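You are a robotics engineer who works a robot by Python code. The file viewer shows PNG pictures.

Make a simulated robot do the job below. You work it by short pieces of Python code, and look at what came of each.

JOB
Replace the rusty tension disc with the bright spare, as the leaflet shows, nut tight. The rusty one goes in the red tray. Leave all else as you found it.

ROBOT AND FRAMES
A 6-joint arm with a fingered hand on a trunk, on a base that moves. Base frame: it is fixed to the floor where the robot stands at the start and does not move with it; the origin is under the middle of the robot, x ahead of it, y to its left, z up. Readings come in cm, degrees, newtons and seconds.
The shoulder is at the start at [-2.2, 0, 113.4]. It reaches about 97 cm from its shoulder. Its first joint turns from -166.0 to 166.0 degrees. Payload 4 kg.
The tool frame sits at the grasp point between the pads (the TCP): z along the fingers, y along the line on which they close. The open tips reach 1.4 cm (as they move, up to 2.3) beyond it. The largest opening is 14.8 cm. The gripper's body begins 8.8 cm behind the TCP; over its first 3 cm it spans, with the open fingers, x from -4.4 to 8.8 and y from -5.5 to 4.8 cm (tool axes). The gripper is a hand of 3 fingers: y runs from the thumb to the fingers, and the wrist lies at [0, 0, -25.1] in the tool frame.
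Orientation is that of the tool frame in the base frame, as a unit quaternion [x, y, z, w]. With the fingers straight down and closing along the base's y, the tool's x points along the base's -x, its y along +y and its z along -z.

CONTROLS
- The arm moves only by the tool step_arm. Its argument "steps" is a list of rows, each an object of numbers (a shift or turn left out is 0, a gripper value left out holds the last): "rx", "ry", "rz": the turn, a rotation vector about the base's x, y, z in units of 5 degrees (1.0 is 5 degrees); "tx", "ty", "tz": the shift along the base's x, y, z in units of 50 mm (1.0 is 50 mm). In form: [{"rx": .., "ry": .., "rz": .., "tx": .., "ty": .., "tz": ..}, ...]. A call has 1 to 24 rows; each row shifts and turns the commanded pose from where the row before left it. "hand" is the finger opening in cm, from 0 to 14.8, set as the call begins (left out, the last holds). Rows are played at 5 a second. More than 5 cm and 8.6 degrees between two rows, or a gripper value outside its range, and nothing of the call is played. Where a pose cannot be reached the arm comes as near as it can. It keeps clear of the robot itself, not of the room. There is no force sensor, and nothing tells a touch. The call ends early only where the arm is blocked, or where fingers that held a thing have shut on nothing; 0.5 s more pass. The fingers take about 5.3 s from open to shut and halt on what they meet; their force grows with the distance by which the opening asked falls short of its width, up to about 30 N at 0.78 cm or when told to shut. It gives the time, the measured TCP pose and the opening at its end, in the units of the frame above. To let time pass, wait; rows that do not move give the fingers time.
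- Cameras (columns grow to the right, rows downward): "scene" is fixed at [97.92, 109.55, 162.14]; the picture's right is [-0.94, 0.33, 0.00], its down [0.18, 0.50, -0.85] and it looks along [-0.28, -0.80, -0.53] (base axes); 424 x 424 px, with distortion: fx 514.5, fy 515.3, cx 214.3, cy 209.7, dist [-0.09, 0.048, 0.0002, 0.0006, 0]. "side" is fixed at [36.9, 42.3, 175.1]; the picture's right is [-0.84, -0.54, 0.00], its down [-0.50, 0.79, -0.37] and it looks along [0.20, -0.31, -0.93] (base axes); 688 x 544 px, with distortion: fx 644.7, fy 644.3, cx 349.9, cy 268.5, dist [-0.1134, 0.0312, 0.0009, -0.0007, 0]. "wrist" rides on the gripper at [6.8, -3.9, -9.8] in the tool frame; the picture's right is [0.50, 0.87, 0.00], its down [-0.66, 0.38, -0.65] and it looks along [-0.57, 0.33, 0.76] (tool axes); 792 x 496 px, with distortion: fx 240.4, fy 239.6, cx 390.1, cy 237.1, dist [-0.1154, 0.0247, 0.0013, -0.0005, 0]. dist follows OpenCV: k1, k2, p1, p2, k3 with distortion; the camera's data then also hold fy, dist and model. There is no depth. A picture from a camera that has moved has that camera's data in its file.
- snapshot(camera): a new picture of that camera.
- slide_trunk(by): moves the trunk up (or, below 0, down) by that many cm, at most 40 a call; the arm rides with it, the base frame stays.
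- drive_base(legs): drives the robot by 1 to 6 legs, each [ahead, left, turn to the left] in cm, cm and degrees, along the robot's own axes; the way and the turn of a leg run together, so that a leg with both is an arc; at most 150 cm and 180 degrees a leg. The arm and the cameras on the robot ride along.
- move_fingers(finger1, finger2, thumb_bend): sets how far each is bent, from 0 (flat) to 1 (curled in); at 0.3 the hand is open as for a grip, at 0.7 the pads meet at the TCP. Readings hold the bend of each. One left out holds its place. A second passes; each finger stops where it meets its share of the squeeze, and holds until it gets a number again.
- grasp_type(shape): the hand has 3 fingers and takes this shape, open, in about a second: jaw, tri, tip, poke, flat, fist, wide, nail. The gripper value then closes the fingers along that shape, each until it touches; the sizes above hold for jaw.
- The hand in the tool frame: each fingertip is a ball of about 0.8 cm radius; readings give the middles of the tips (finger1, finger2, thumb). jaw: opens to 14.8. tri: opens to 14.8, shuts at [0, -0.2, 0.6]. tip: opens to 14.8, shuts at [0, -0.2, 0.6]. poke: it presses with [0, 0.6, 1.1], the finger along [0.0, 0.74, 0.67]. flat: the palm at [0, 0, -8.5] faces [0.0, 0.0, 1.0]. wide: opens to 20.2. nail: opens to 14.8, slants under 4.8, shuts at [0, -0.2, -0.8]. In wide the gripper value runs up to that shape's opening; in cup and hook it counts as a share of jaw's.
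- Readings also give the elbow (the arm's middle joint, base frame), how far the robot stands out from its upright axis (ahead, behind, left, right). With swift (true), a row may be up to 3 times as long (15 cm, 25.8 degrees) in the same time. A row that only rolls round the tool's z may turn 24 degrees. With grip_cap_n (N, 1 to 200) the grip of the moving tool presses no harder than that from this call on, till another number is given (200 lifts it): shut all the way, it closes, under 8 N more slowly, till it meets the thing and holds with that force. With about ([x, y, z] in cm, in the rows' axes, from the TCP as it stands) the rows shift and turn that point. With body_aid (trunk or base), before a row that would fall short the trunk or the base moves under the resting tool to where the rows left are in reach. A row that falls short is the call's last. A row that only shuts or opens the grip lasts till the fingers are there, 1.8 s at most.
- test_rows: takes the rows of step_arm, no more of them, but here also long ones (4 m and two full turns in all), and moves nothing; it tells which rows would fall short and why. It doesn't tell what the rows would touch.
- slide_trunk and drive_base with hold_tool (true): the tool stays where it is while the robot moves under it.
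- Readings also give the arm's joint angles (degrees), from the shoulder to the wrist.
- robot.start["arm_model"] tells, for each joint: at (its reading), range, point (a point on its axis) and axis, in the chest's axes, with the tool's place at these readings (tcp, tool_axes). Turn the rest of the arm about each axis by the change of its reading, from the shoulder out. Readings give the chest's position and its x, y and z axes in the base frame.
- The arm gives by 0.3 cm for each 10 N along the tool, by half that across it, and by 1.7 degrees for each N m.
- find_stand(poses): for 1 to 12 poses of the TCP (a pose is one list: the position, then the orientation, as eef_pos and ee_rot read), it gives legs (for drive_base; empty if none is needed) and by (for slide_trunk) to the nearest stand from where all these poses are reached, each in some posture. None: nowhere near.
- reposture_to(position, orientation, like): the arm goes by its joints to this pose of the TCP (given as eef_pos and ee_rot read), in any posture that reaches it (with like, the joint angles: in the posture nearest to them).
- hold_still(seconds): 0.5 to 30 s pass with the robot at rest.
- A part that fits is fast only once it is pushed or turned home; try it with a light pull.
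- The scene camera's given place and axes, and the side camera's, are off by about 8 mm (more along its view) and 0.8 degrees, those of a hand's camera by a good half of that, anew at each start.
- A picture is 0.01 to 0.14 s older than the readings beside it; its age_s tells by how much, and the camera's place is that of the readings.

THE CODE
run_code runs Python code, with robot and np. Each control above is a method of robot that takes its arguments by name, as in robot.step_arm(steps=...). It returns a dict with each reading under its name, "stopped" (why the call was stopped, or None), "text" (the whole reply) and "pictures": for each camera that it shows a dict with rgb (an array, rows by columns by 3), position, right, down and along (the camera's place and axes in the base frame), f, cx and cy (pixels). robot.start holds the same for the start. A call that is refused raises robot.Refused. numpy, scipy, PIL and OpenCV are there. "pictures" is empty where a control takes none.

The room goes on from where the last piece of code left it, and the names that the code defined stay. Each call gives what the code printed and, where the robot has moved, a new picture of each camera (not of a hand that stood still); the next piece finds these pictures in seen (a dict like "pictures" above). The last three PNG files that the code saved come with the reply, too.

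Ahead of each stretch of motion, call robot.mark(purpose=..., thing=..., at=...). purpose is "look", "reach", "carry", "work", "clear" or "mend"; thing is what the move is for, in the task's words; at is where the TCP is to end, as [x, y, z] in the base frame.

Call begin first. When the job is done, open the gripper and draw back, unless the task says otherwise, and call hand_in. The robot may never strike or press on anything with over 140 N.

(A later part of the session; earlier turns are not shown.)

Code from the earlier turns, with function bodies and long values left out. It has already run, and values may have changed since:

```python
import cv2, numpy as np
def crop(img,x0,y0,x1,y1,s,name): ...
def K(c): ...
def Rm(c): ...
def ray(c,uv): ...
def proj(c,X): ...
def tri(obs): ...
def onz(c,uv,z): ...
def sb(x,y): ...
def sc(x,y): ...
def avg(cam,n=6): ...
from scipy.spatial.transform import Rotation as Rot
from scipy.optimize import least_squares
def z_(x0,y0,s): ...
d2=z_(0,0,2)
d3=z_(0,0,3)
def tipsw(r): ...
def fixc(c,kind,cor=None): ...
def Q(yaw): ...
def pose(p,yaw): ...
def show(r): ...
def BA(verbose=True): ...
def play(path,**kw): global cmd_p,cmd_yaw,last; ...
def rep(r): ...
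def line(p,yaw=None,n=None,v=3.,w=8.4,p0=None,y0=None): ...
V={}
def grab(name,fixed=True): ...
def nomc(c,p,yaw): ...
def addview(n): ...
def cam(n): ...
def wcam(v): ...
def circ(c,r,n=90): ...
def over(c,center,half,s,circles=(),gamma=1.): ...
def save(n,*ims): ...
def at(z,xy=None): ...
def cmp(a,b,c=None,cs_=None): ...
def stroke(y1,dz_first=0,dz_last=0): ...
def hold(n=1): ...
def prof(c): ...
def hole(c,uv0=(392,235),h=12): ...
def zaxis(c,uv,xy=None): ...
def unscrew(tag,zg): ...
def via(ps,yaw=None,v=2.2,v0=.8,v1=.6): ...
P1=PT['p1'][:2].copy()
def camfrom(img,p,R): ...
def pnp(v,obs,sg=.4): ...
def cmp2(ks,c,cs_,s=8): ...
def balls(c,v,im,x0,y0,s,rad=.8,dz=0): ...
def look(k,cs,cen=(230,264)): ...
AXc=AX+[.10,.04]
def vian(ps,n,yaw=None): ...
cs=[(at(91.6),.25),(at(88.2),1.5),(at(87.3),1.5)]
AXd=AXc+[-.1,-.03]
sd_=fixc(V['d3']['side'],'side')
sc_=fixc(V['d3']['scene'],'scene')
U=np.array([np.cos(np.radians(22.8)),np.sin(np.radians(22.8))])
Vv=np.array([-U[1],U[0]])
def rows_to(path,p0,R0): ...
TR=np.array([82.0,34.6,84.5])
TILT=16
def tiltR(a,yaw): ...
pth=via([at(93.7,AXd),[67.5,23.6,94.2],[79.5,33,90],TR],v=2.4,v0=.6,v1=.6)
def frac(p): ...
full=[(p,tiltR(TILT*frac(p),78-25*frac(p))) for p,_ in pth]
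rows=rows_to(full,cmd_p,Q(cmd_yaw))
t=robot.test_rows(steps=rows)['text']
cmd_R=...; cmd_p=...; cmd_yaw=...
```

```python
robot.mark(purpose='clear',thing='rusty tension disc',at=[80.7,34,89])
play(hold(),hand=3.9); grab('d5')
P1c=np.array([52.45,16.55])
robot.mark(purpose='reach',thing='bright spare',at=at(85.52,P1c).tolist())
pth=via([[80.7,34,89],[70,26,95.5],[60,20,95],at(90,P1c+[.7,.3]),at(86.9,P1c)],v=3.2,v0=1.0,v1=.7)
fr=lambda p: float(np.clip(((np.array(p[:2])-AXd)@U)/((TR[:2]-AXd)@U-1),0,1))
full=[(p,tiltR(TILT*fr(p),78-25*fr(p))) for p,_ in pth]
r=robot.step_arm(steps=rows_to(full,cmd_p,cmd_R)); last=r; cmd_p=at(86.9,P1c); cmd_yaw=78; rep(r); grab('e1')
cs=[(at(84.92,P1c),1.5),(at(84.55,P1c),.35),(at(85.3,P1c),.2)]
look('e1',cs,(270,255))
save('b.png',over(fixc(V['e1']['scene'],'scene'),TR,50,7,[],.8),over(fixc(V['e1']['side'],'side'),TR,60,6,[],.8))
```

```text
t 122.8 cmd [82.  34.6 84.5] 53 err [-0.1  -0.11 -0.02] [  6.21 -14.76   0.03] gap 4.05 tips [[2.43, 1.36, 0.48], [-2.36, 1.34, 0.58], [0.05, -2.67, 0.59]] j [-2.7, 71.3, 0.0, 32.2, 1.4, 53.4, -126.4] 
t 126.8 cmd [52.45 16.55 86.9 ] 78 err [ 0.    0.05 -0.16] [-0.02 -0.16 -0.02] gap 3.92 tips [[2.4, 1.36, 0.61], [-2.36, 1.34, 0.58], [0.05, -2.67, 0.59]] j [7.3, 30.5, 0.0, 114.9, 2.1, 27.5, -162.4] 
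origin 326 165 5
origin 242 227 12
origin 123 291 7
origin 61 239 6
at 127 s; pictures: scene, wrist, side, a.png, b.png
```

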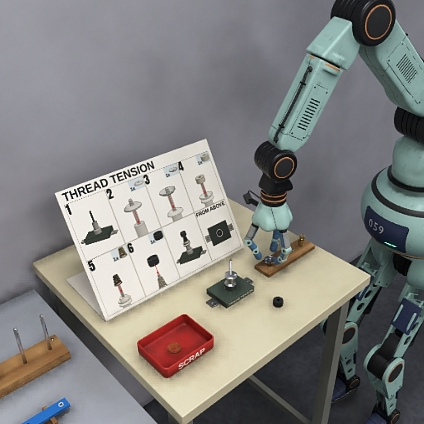

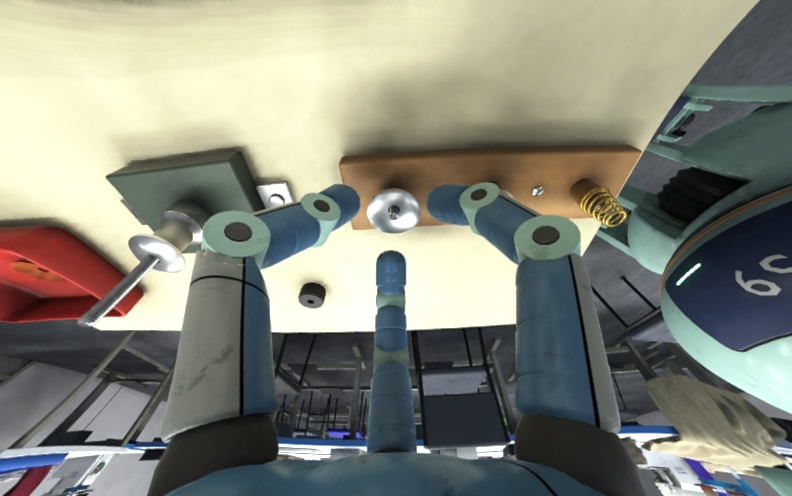

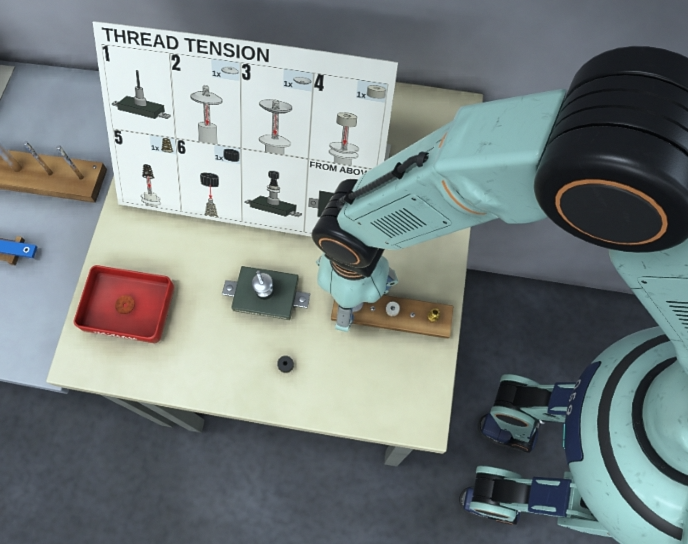

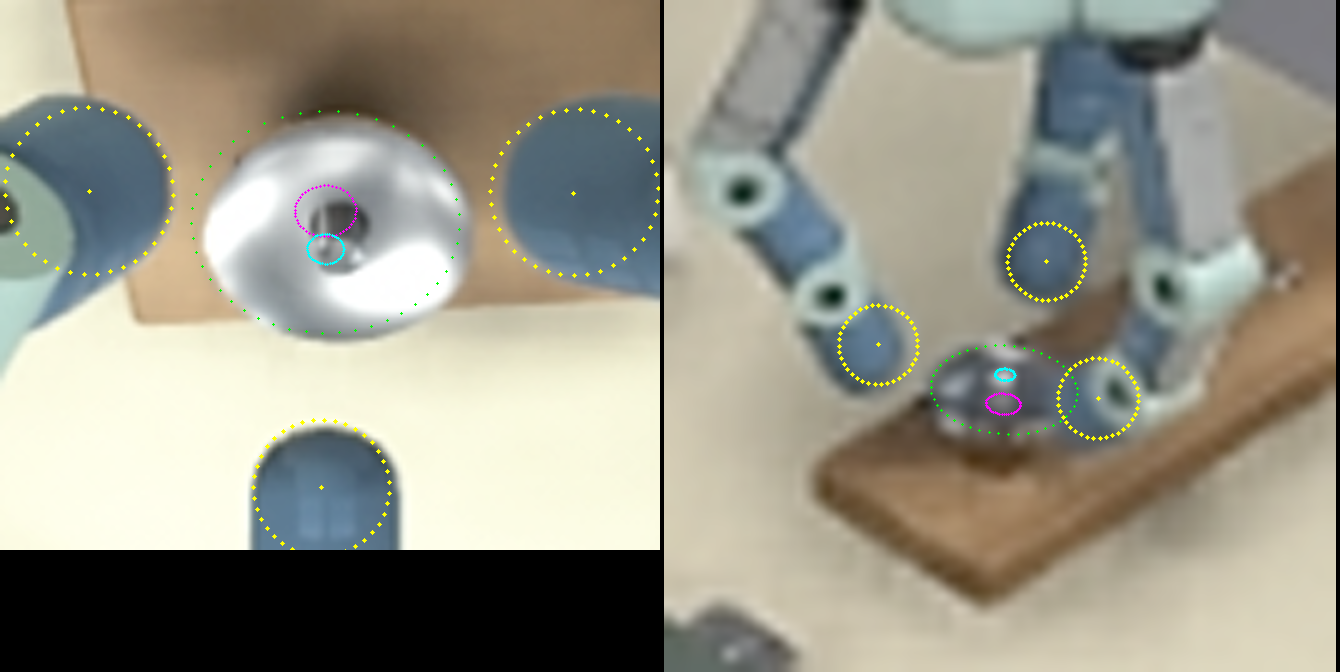

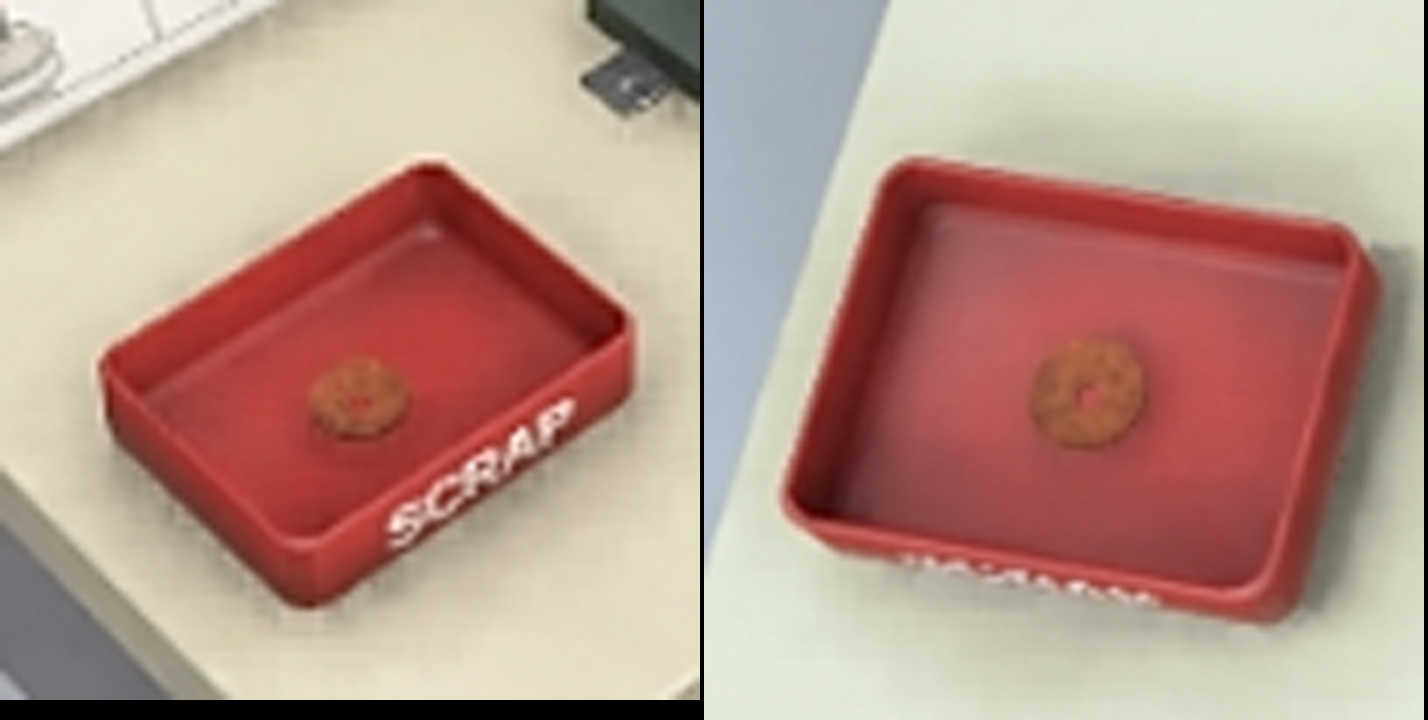

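```python
P1c=P1c+[-.04,0]
robot.mark(purpose='reach',thing='bright spare',at=at(85.6,P1c).tolist())
play(line(at(85.6,P1c),n=2)); grab('e2')
play(hold(),hand=0,grip_cap_n=5); grab('e3')
save('a.png',*[over(wcam(V[k]),(392,225),(55,50),6,[],.9) for k in ('e2','e3')])
save('b.png',*[over(fixc(V[k]['scene'],'scene'),at(85.5,P1),20,16,[],.7) for k in ('e2','e3')])
```

```text
t 127.6 cmd [52.41 16.55 85.6 ] 78.0 err [-0.06 -0.18 -0.14] [-0.02 -0.16 -0.09] gap 3.92 tips [[2.4, 1.36, 0.61], [-2.36, 1.34, 0.58], [0.05, -2.67, 0.59]] j [7.3, 32.1, 0.0, 115.0, 2.2, 25.7, -162.6] 
t 128.8 cmd [52.41 16.55 85.6 ] 78.0 err [-0.05 -0.16 -0.11] [-0.11 -0.23 -0.02] gap 2.58 tips [[1.77, 1.13, 0.6], [-1.7, 1.0, 0.63], [0.0, -1.98, 0.56]] j [7.3, 32.0, 0.0, 115.0, 2.2, 25.7, -162.6] 
origin 337 175 6
origin 337 175 6
origin 249 237 16
origin 249 237 16
at 129 s; pictures: scene, wrist, side, a.png, b.png
```

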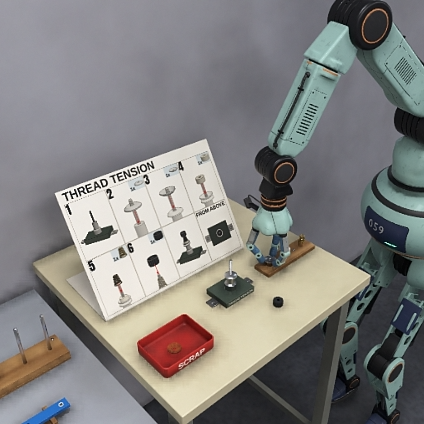

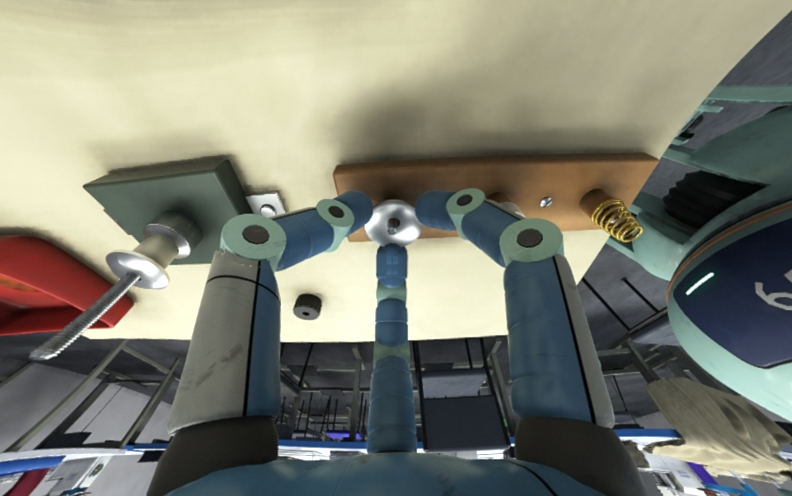

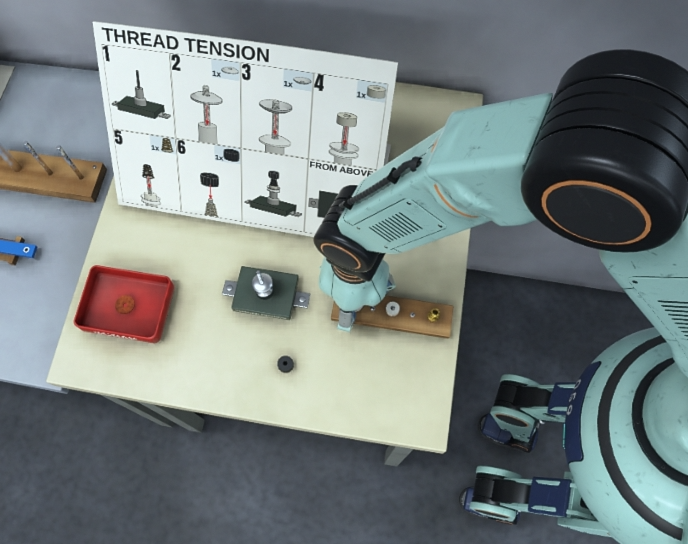

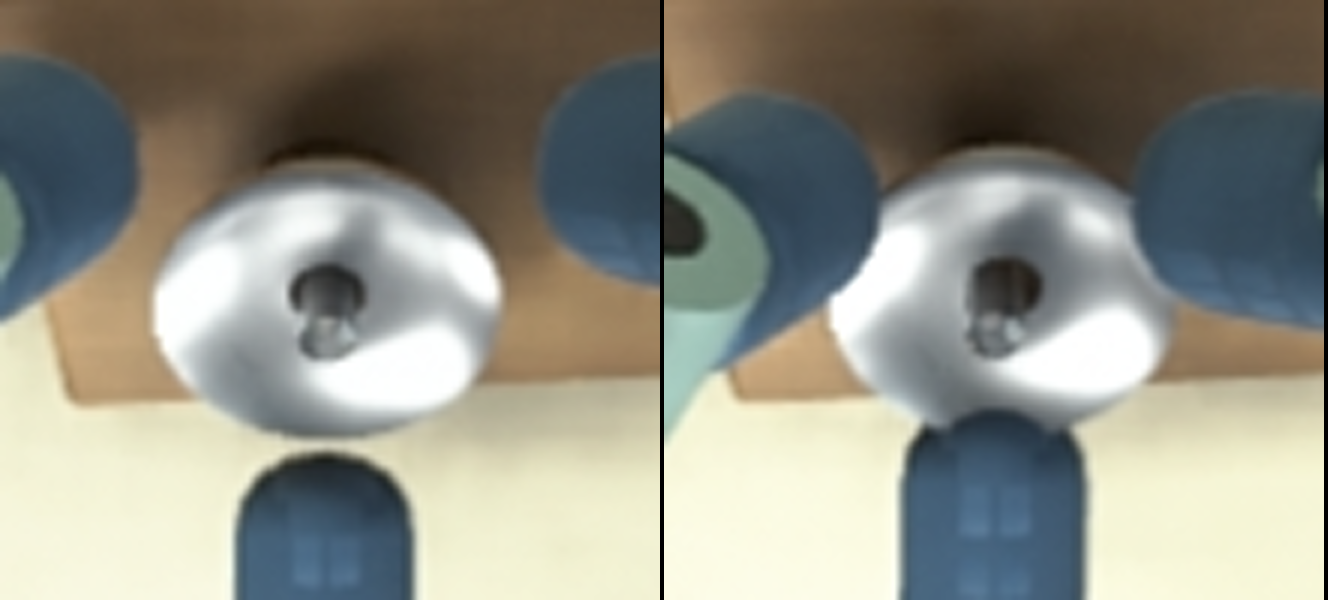

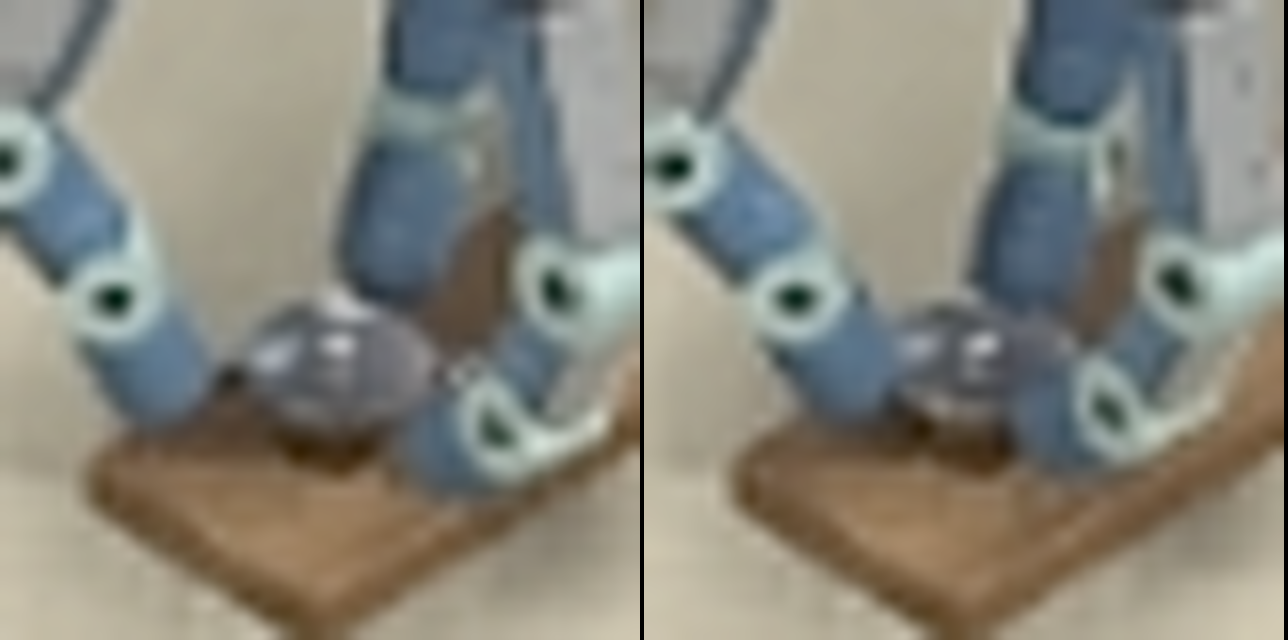

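```python
robot.mark(purpose='carry',thing='bright spare',at=at(88.8,AXd).tolist())
AXe=AXd+[.06,.04]
play(via([at(87.3,P1c),[55,17.6,92],[62.5,20.7,94.6],at(94.0,AXe),at(93.05,AXe)],v=2.4,v0=.5,v1=.4)); grab('e4')
cs=[(at(91.68),.2)]
save('a.png',*[over(wcam(V[k]),(392,212),(40,45),8,cs if k=='e4' else [],.9) for k in ('e3','e4')])
save('b.png',*[over(fixc(V[k]['scene'],'scene'),at(91.5),16,20,[(at(91.6),.25),(at(92.4),1.47)],.7) for k in ('e3','e4')])
save('c.png',*[over(fixc(V[k]['side'],'side'),at(91.5),20,16,[(at(91.6),.25),(at(92.4),1.47)],.7) for k in ('e3','e4')])
```

```text
t 130.3 cmd [64.92 21.68 93.05] 78.0 err [-10.36  -4.18  -1.72] [-0.11 -0.23 -0.02] gap 0.46 tips [[1.09, 0.7, 0.65], [-0.84, 0.56, 0.56], [0.04, -0.98, 0.59]] j [6.6, 26.9, 0.0, 110.2, 1.4, 35.6, -161.1] STOP stopped in row 6: the held thing left the tool; the commanded pose is now the measured one
origin 352 167 8
origin 352 167 8
origin 214 243 20
origin 214 243 20
origin 237 251 16
origin 237 251 16
at 130 s; pictures: scene, wrist, side, a.png, b.png, c.png
```

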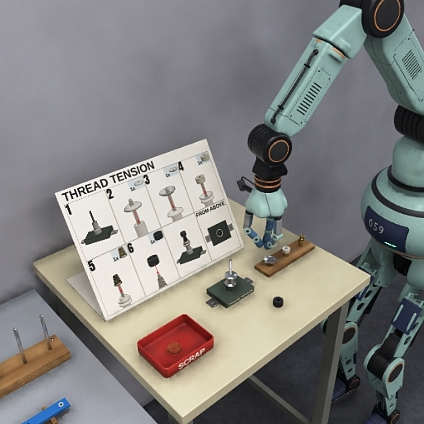

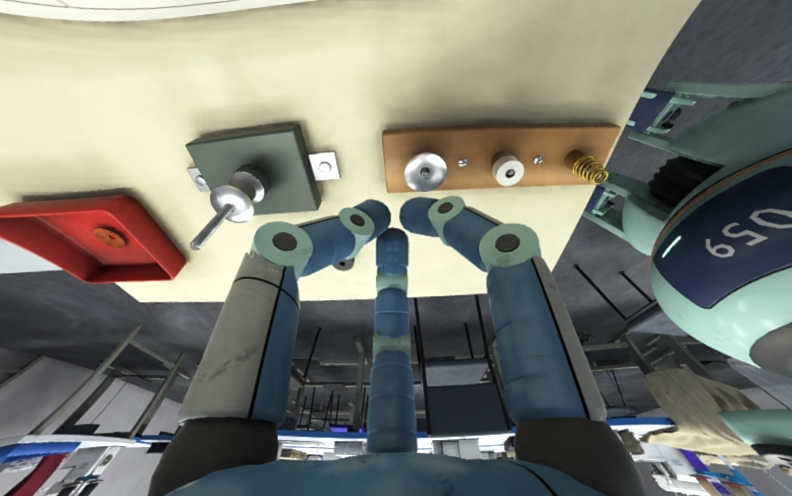

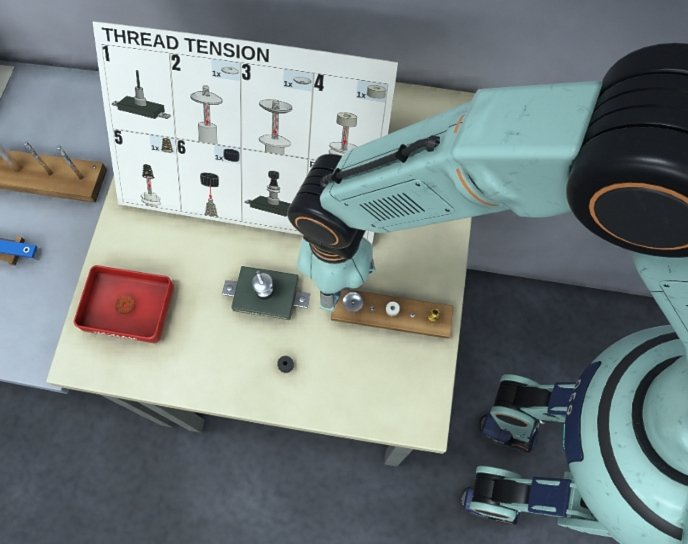

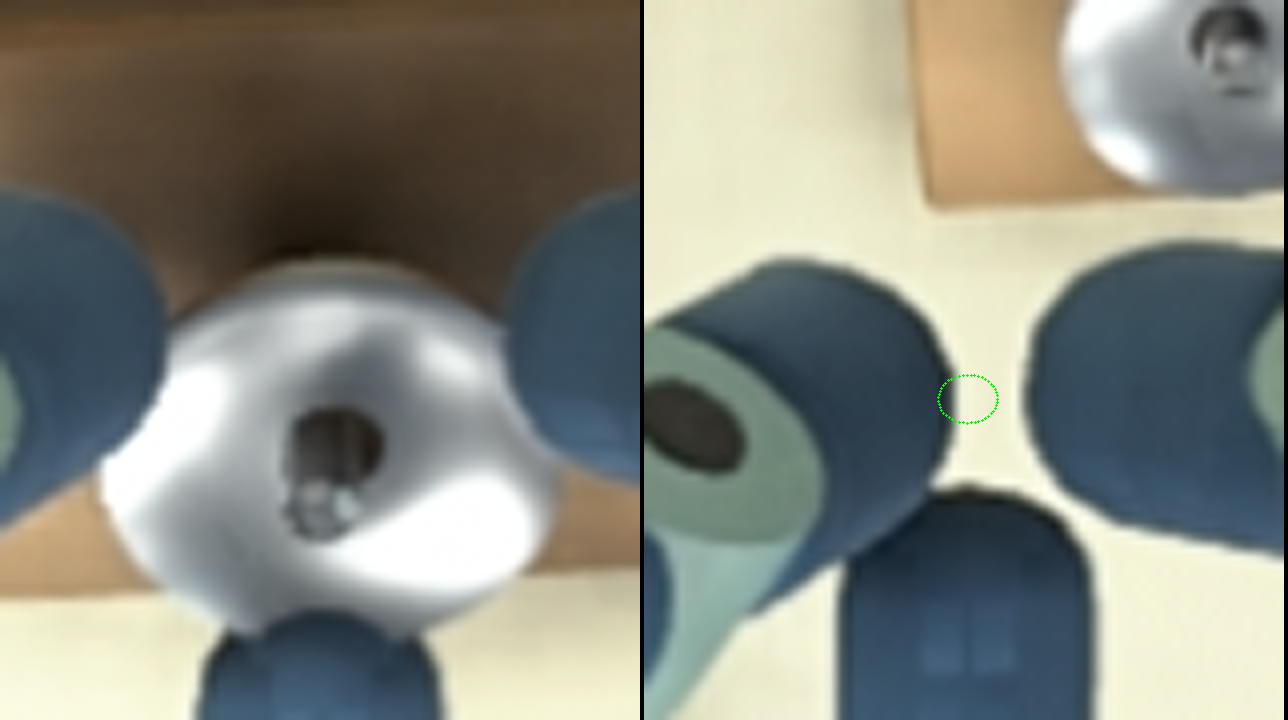

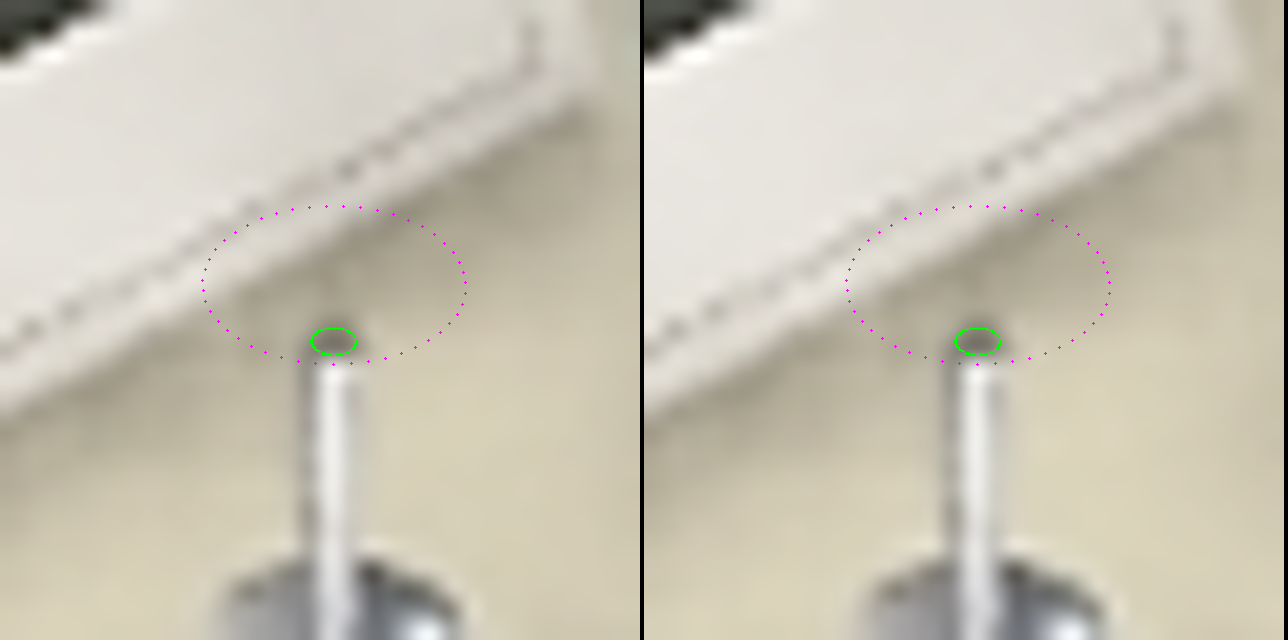

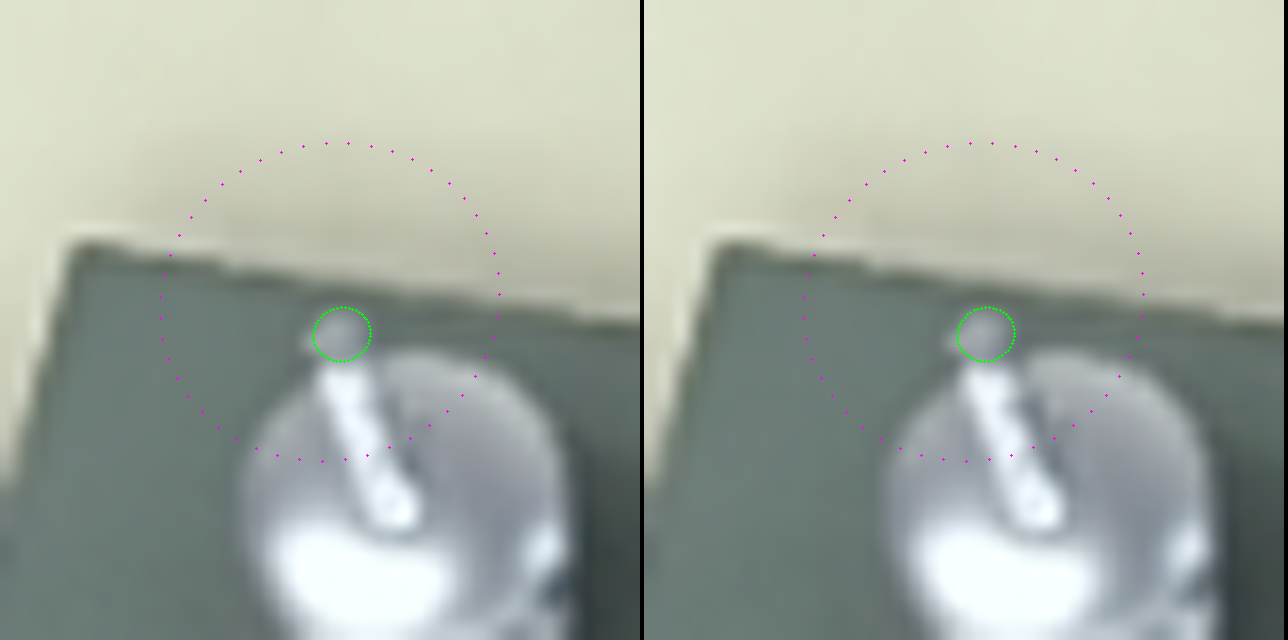

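```python
cmd_p=np.array(last['eef_pos'])-[-.05,0,-.1]; cmd_yaw=78
robot.mark(purpose='mend',thing='bright spare',at=at(85.33,P1c).tolist())
play(vian([at(88,P1c)],6)+line(at(85.33,P1c),78,n=4,p0=at(88,P1c),y0=78),hand=3.8); grab('e5')
save('a.png',*[over(wcam(V[k]),(392,225),(55,50),6,[],.9) for k in ('d2','e5')])
save('b.png',*[over(fixc(V[k]['scene'],'scene'),at(85.5,P1),20,16,[],.7) for k in ('e2','e5')])
```

```text
t 132.7 cmd [52.41 16.55 85.33] 78.0 err [-0.1  -0.09 -0.13] [-0.02 -0.16 -0.09] gap 3.66 tips [[2.33, 1.27, 0.69], [-2.29, 1.32, 0.58], [0.01, -2.72, 0.51]] j [7.3, 32.3, 0.0, 115.0, 2.2, 25.6, -162.6] 
origin 337 175 6
origin 337 175 6
origin 249 237 16
origin 249 237 16
at 133 s; pictures: scene, wrist, side, a.png, b.png
```

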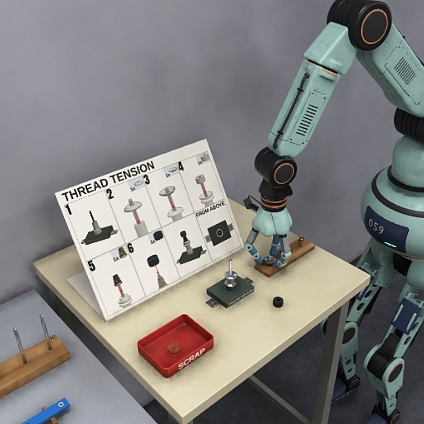

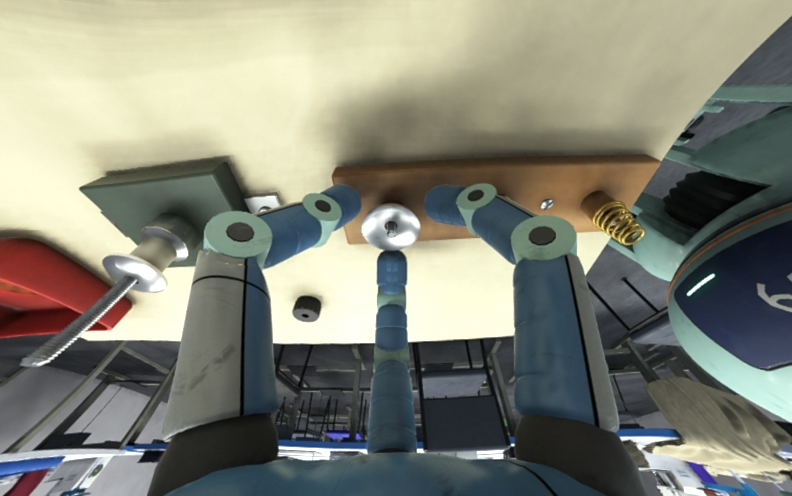

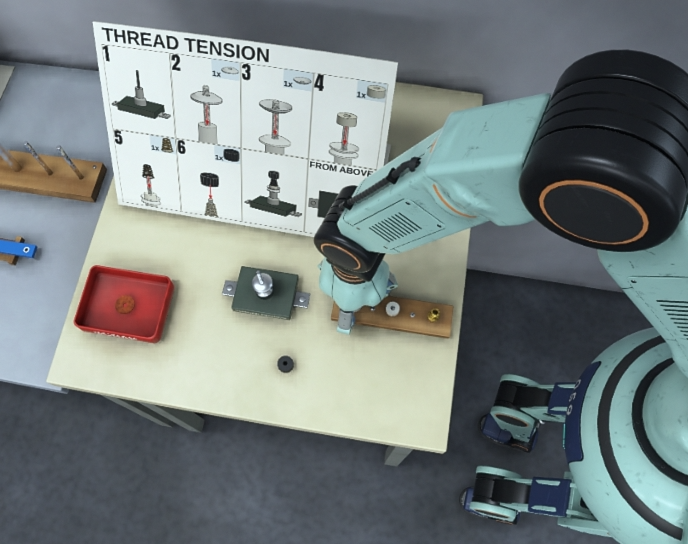

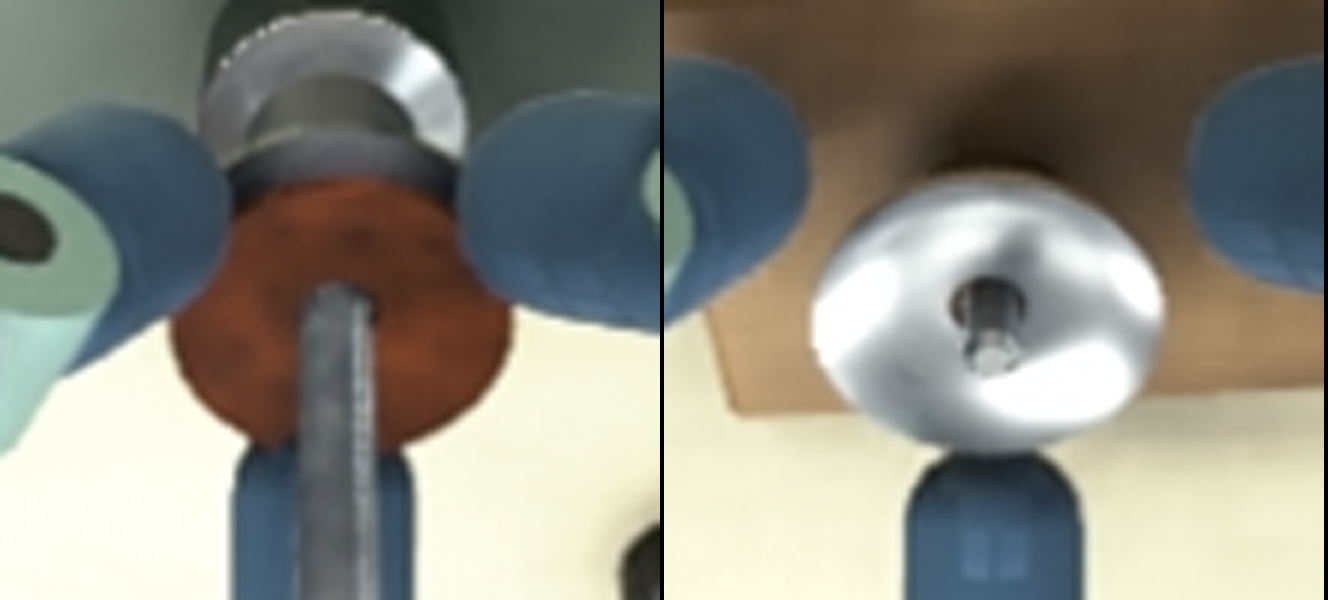

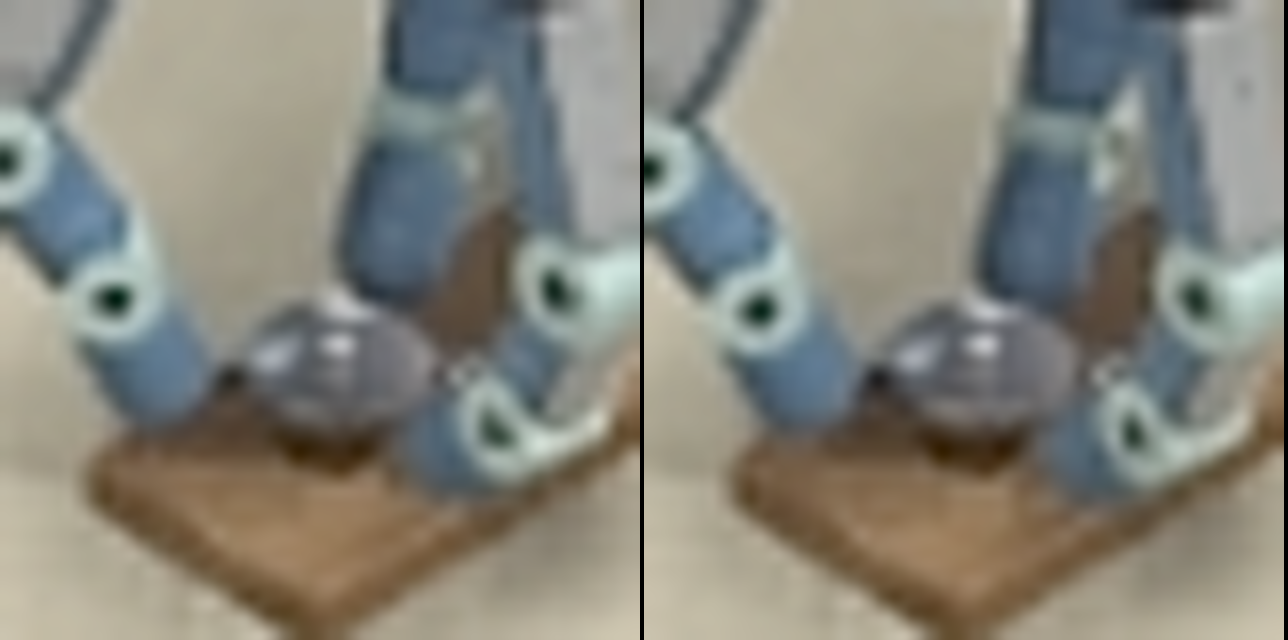

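```python
P1c=P1c+[.05,.07]
robot.mark(purpose='mend',thing='bright spare',at=at(85.22,P1c).tolist())
play([(at(85.22,P1c),78)]*6,hand=0,grip_cap_n=6); grab('e6')
robot.mark(purpose='carry',thing='bright spare',at=at(88.8,AXd).tolist())
play(line(at(85.8,P1c),n=2)); grab('e7')
save('a.png',*[over(wcam(V[k]),(392,225),(55,50),6,[],.9) for k in ('e6','e7')])
save('b.png',*[over(fixc(V[k]['scene'],'scene'),at(85.5,P1),20,16,[],.7) for k in ('e6','e7')])
```

```text
t 134.4 cmd [52.46 16.62 85.22] 78 err [-0.12 -0.04  0.07] [-0.02 -0.16 -0.02] gap 1.97 tips [[1.11, 0.55, 0.36], [-1.01, 0.62, 0.31], [0.0, -1.38, 0.31]] j [7.2, 32.4, 0.0, 114.9, 2.2, 25.5, -162.5] 
t 135.3 cmd [52.46 16.62 85.8 ] 78.0 err [ 0.03 -0.04  0.03] [-0.11 -0.23 -0.02] gap 1.46 tips [[0.97, 0.66, 0.4], [-0.89, 0.51, 0.38], [0.05, -1.19, 0.48]] j [7.3, 31.8, 0.0, 114.9, 2.1, 26.0, -162.5] 
origin 337 175 6
origin 337 175 6
origin 249 237 16
origin 249 237 16
at 135 s; pictures: scene, wrist, side, a.png, b.png
```

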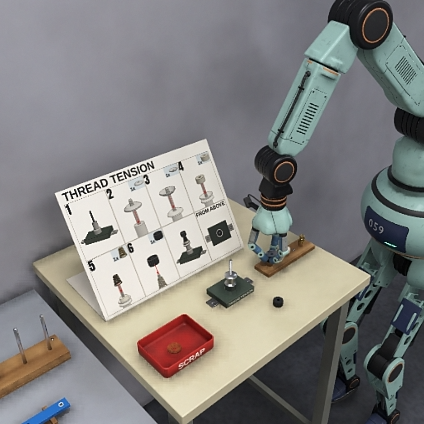

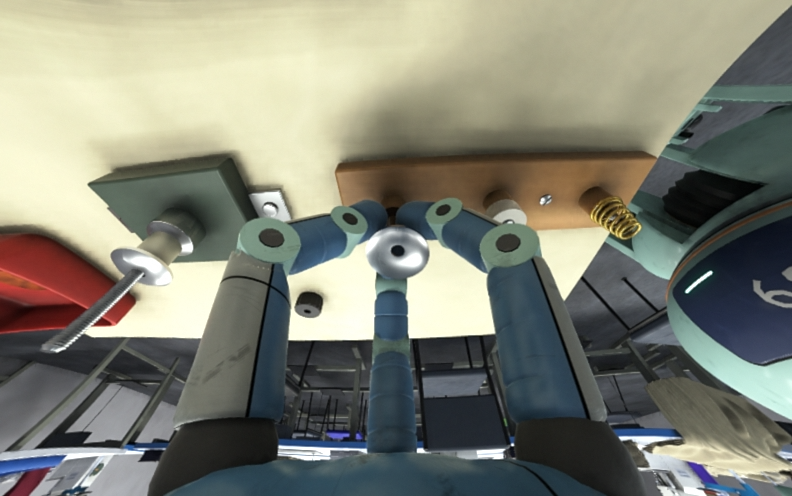

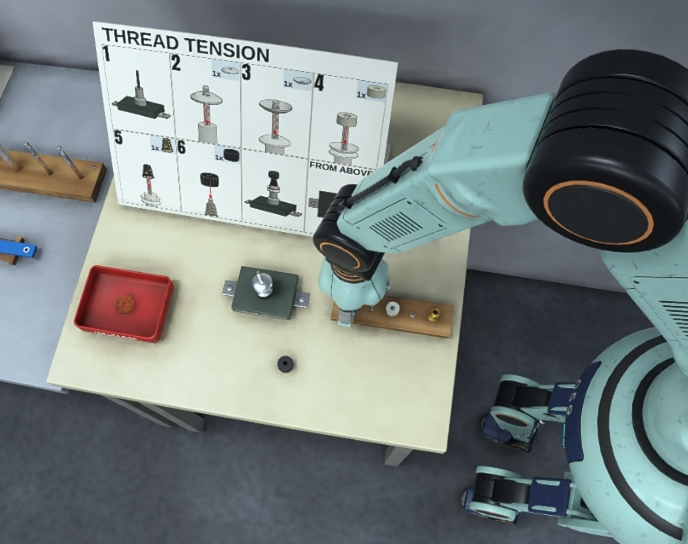

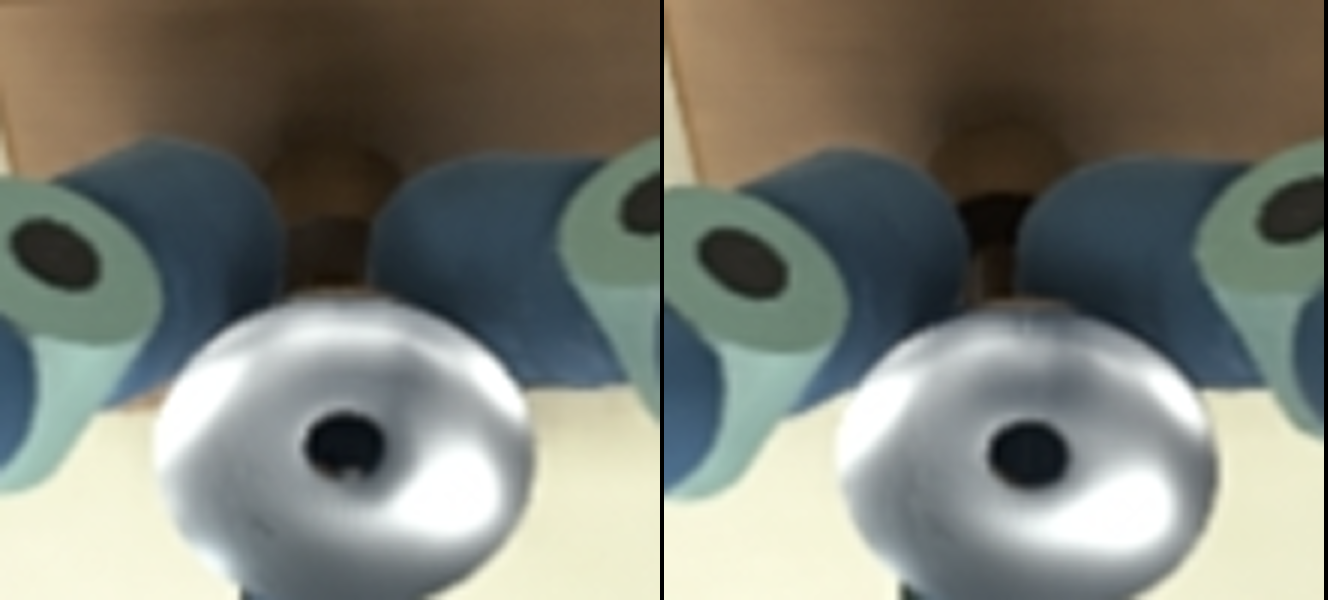

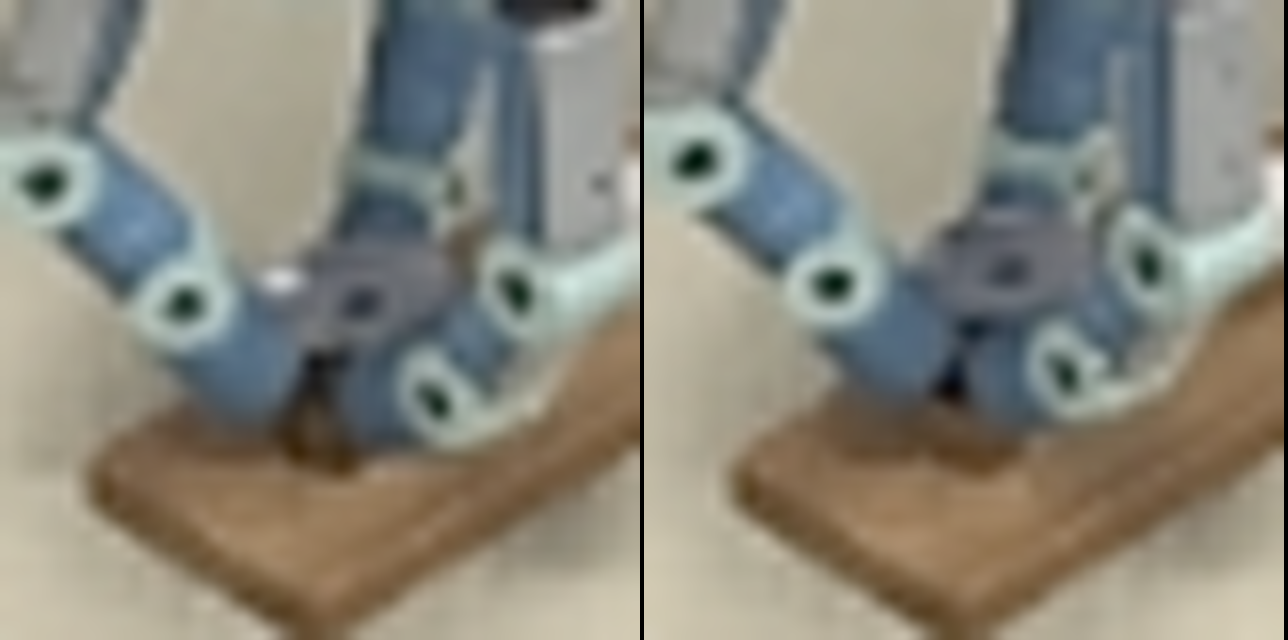

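```python
robot.mark(purpose='mend',thing='bright spare',at=cmd_p.tolist())
play(hold(3),hand=1.5); grab('e8')
save('a.png',*[over(wcam(V[k]),(394,238),(46,50),7,[],.9) for k in ('e7','e8')])
save('b.png',*[over(fixc(V[k]['scene'],'scene'),at(86,P1),16,20,[],.7) for k in ('e7','e8')])
```

```text
t 136.0 cmd [52.46 16.62 85.8 ] 78.0 err [ 0.02 -0.04  0.01] [-0.02 -0.16 -0.02] gap 1.59 tips [[1.32, 0.71, 0.45], [-1.32, 0.68, 0.59], [-0.04, -1.5, 0.67]] j [7.3, 31.8, 0.0, 114.9, 2.1, 26.0, -162.5] 
origin 348 188 7
origin 348 188 7
origin 253 239 20
origin 253 239 20
at 136 s; pictures: scene, wrist, side, a.png, b.png
```

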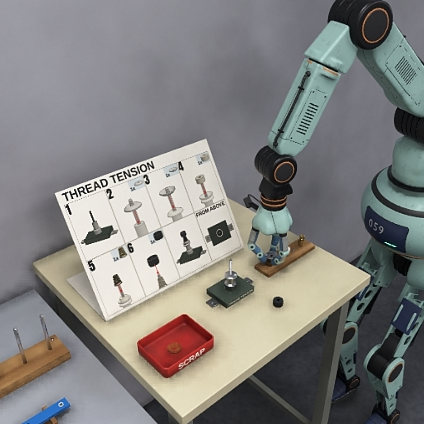

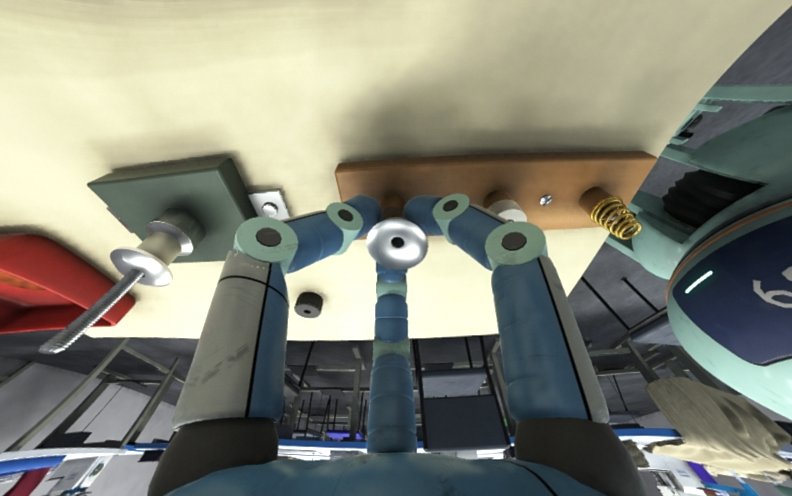

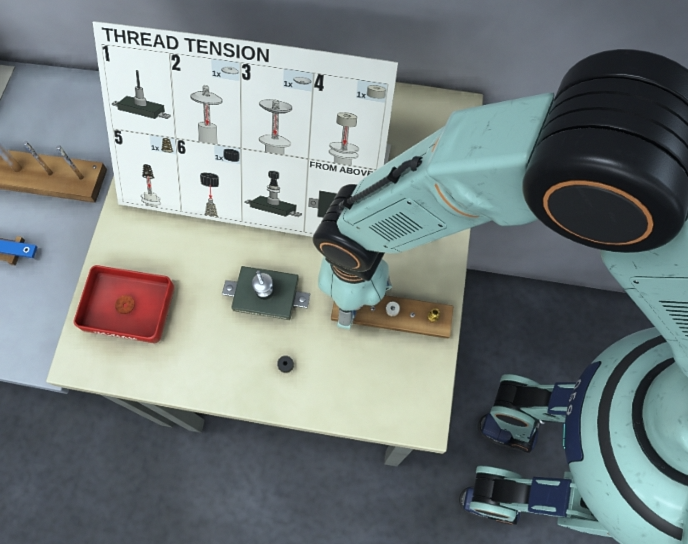

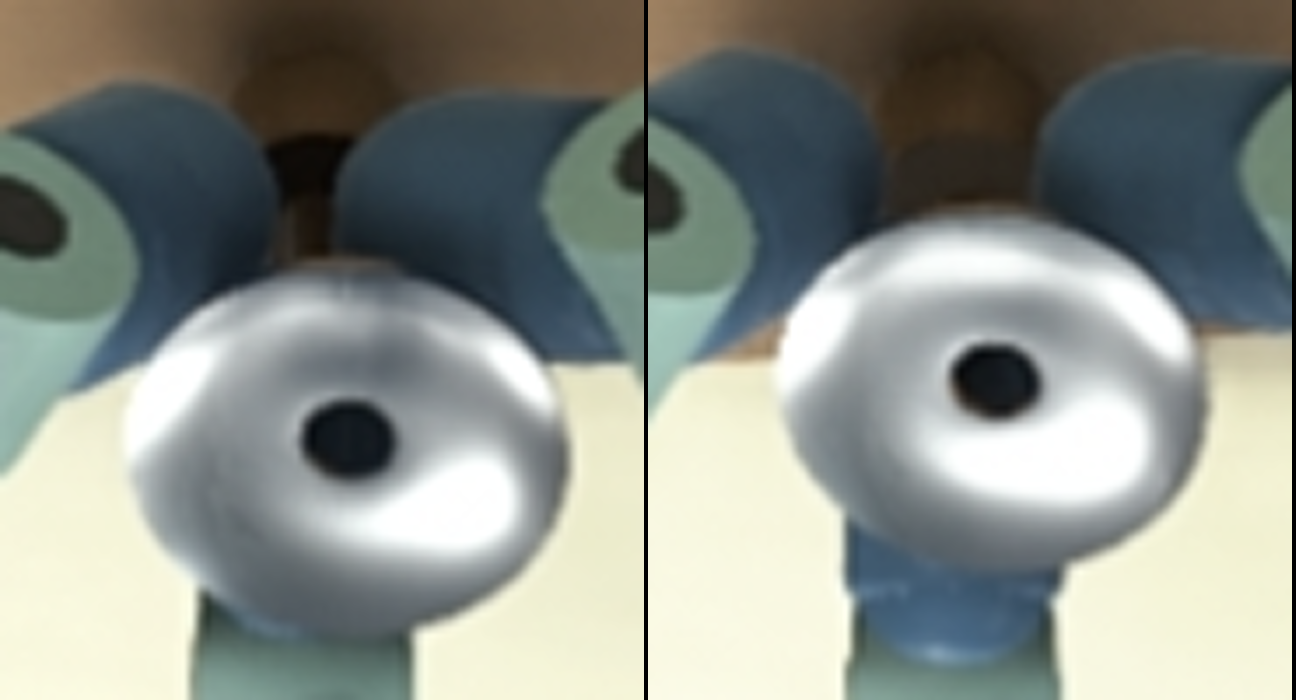

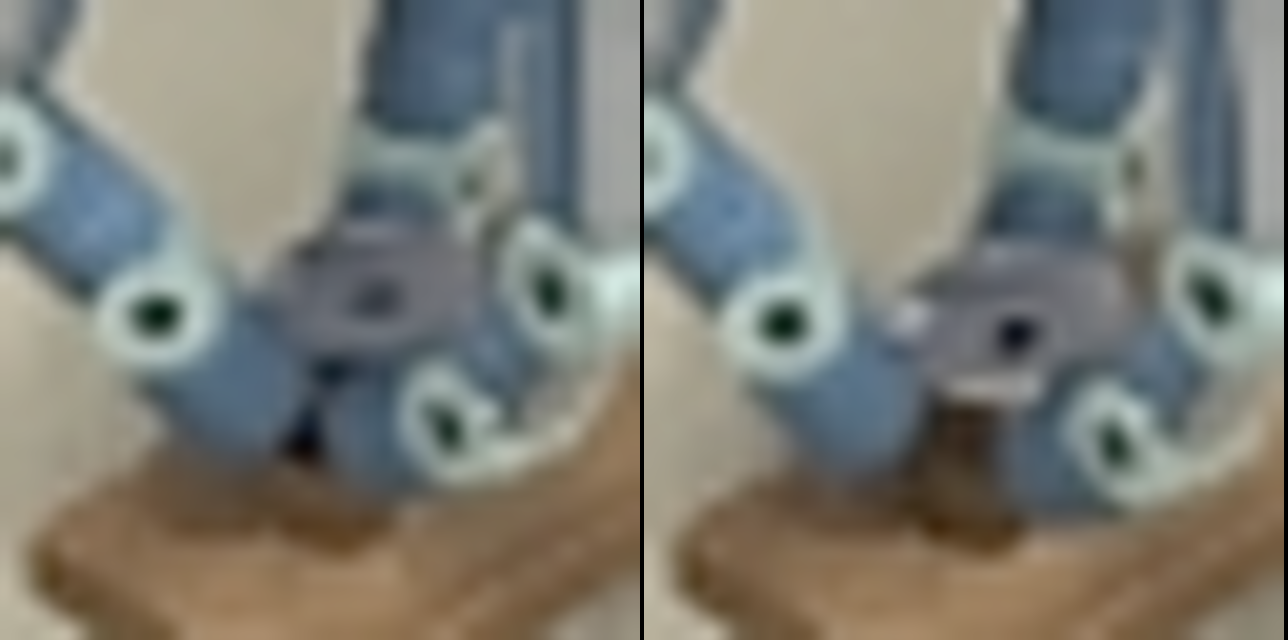

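```python
def fitcircle(c,uvs,r,x0,tilt=True):
    rs=[ray(c,u) for u in uvs]
    def f(x):
        n=Rot.from_rotvec([x[3],x[4],0],degrees=True).apply([0,0,1]); out=[]
        for o,d in rs:
            p=o+d*((x[:3]-o)@n)/(d@n); out.append(np.linalg.norm(p-x[:3])-r)
        return np.r_[np.array(out)/.02,x[3:]/(30 if tilt else .01)]
    s=least_squares(f,np.r_[x0,0,0]); return s.x,np.abs(s.fun[:-2]).max()*.02
A=z_(348,188,7); ol=[A(x-648,y) for x,y in [(776,370),(790,305),(830,262),(900,228),(975,217),(1060,222),(1130,252),(1185,310),(1209,390),(1192,465),(1140,528),(1070,563),(1000,572),(930,560),(860,528),(800,460)]]
B=z_(337,175,6); ol5=[B(x-664,y) for x,y in [(811,320),(835,245),(900,196),(990,178),(1080,196),(1143,248),(1166,315),(1145,380),(1085,432),(995,455),(900,436),(835,388)]]
for r_ in (1.45,1.47,1.5):
    x,e=fitcircle(wcam(V['e8']),ol,r_,at(86.3,P1c)); x5,e5=fitcircle(wcam(V['e5']),ol5,r_,at(85,P1c))
    print(r_,'cradle rel TCP',x[:3]-V['e8']['p'],x[3:],round(e,3),'| on pin rel TCP',x5[:3]-V['e5']['p'],x5[3:],round(e5,3))
sc_=fixc(V['e8']['scene'],'scene'); C=z_(253,239,20)
print('hole',tri([(wcam(V['e8']),A(995-648,381)),(sc_,C(1014-644,336))]),V['e8']['p'])
print('pin top',tri([(wcam(V['e5']),B(992-664,353)),(sc_,z_(249,237,16)(982-644,346))]),V['e5']['p'])
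```

```text
1.45 cradle rel TCP [-0.24 -0.14  0.96] [5.71 7.41] 0.04 | on pin rel TCP [ 0.08 -0.23 -0.  ] [ 0.09 -0.22] 0.008
1.47 cradle rel TCP [-0.27 -0.04  0.85] [5.71 7.41] 0.041 | on pin rel TCP [ 0.05 -0.14 -0.13] [ 0.09 -0.22] 0.008
1.5 cradle rel TCP [-0.33  0.11  0.68] [5.71 7.41] 0.042 | on pin rel TCP [ 0.    0.01 -0.32] [ 0.09 -0.22] 0.008
hole (array([52.18, 16.74, 86.16]), [0.11, 0.11]) [52.46 16.62 85.8 ]
pin top (array([52.45, 16.59, 85.25]), [0.09, 0.09]) [52.41 16.55 85.33]
at 136 s; pictures: none, as the robot has not moved
```

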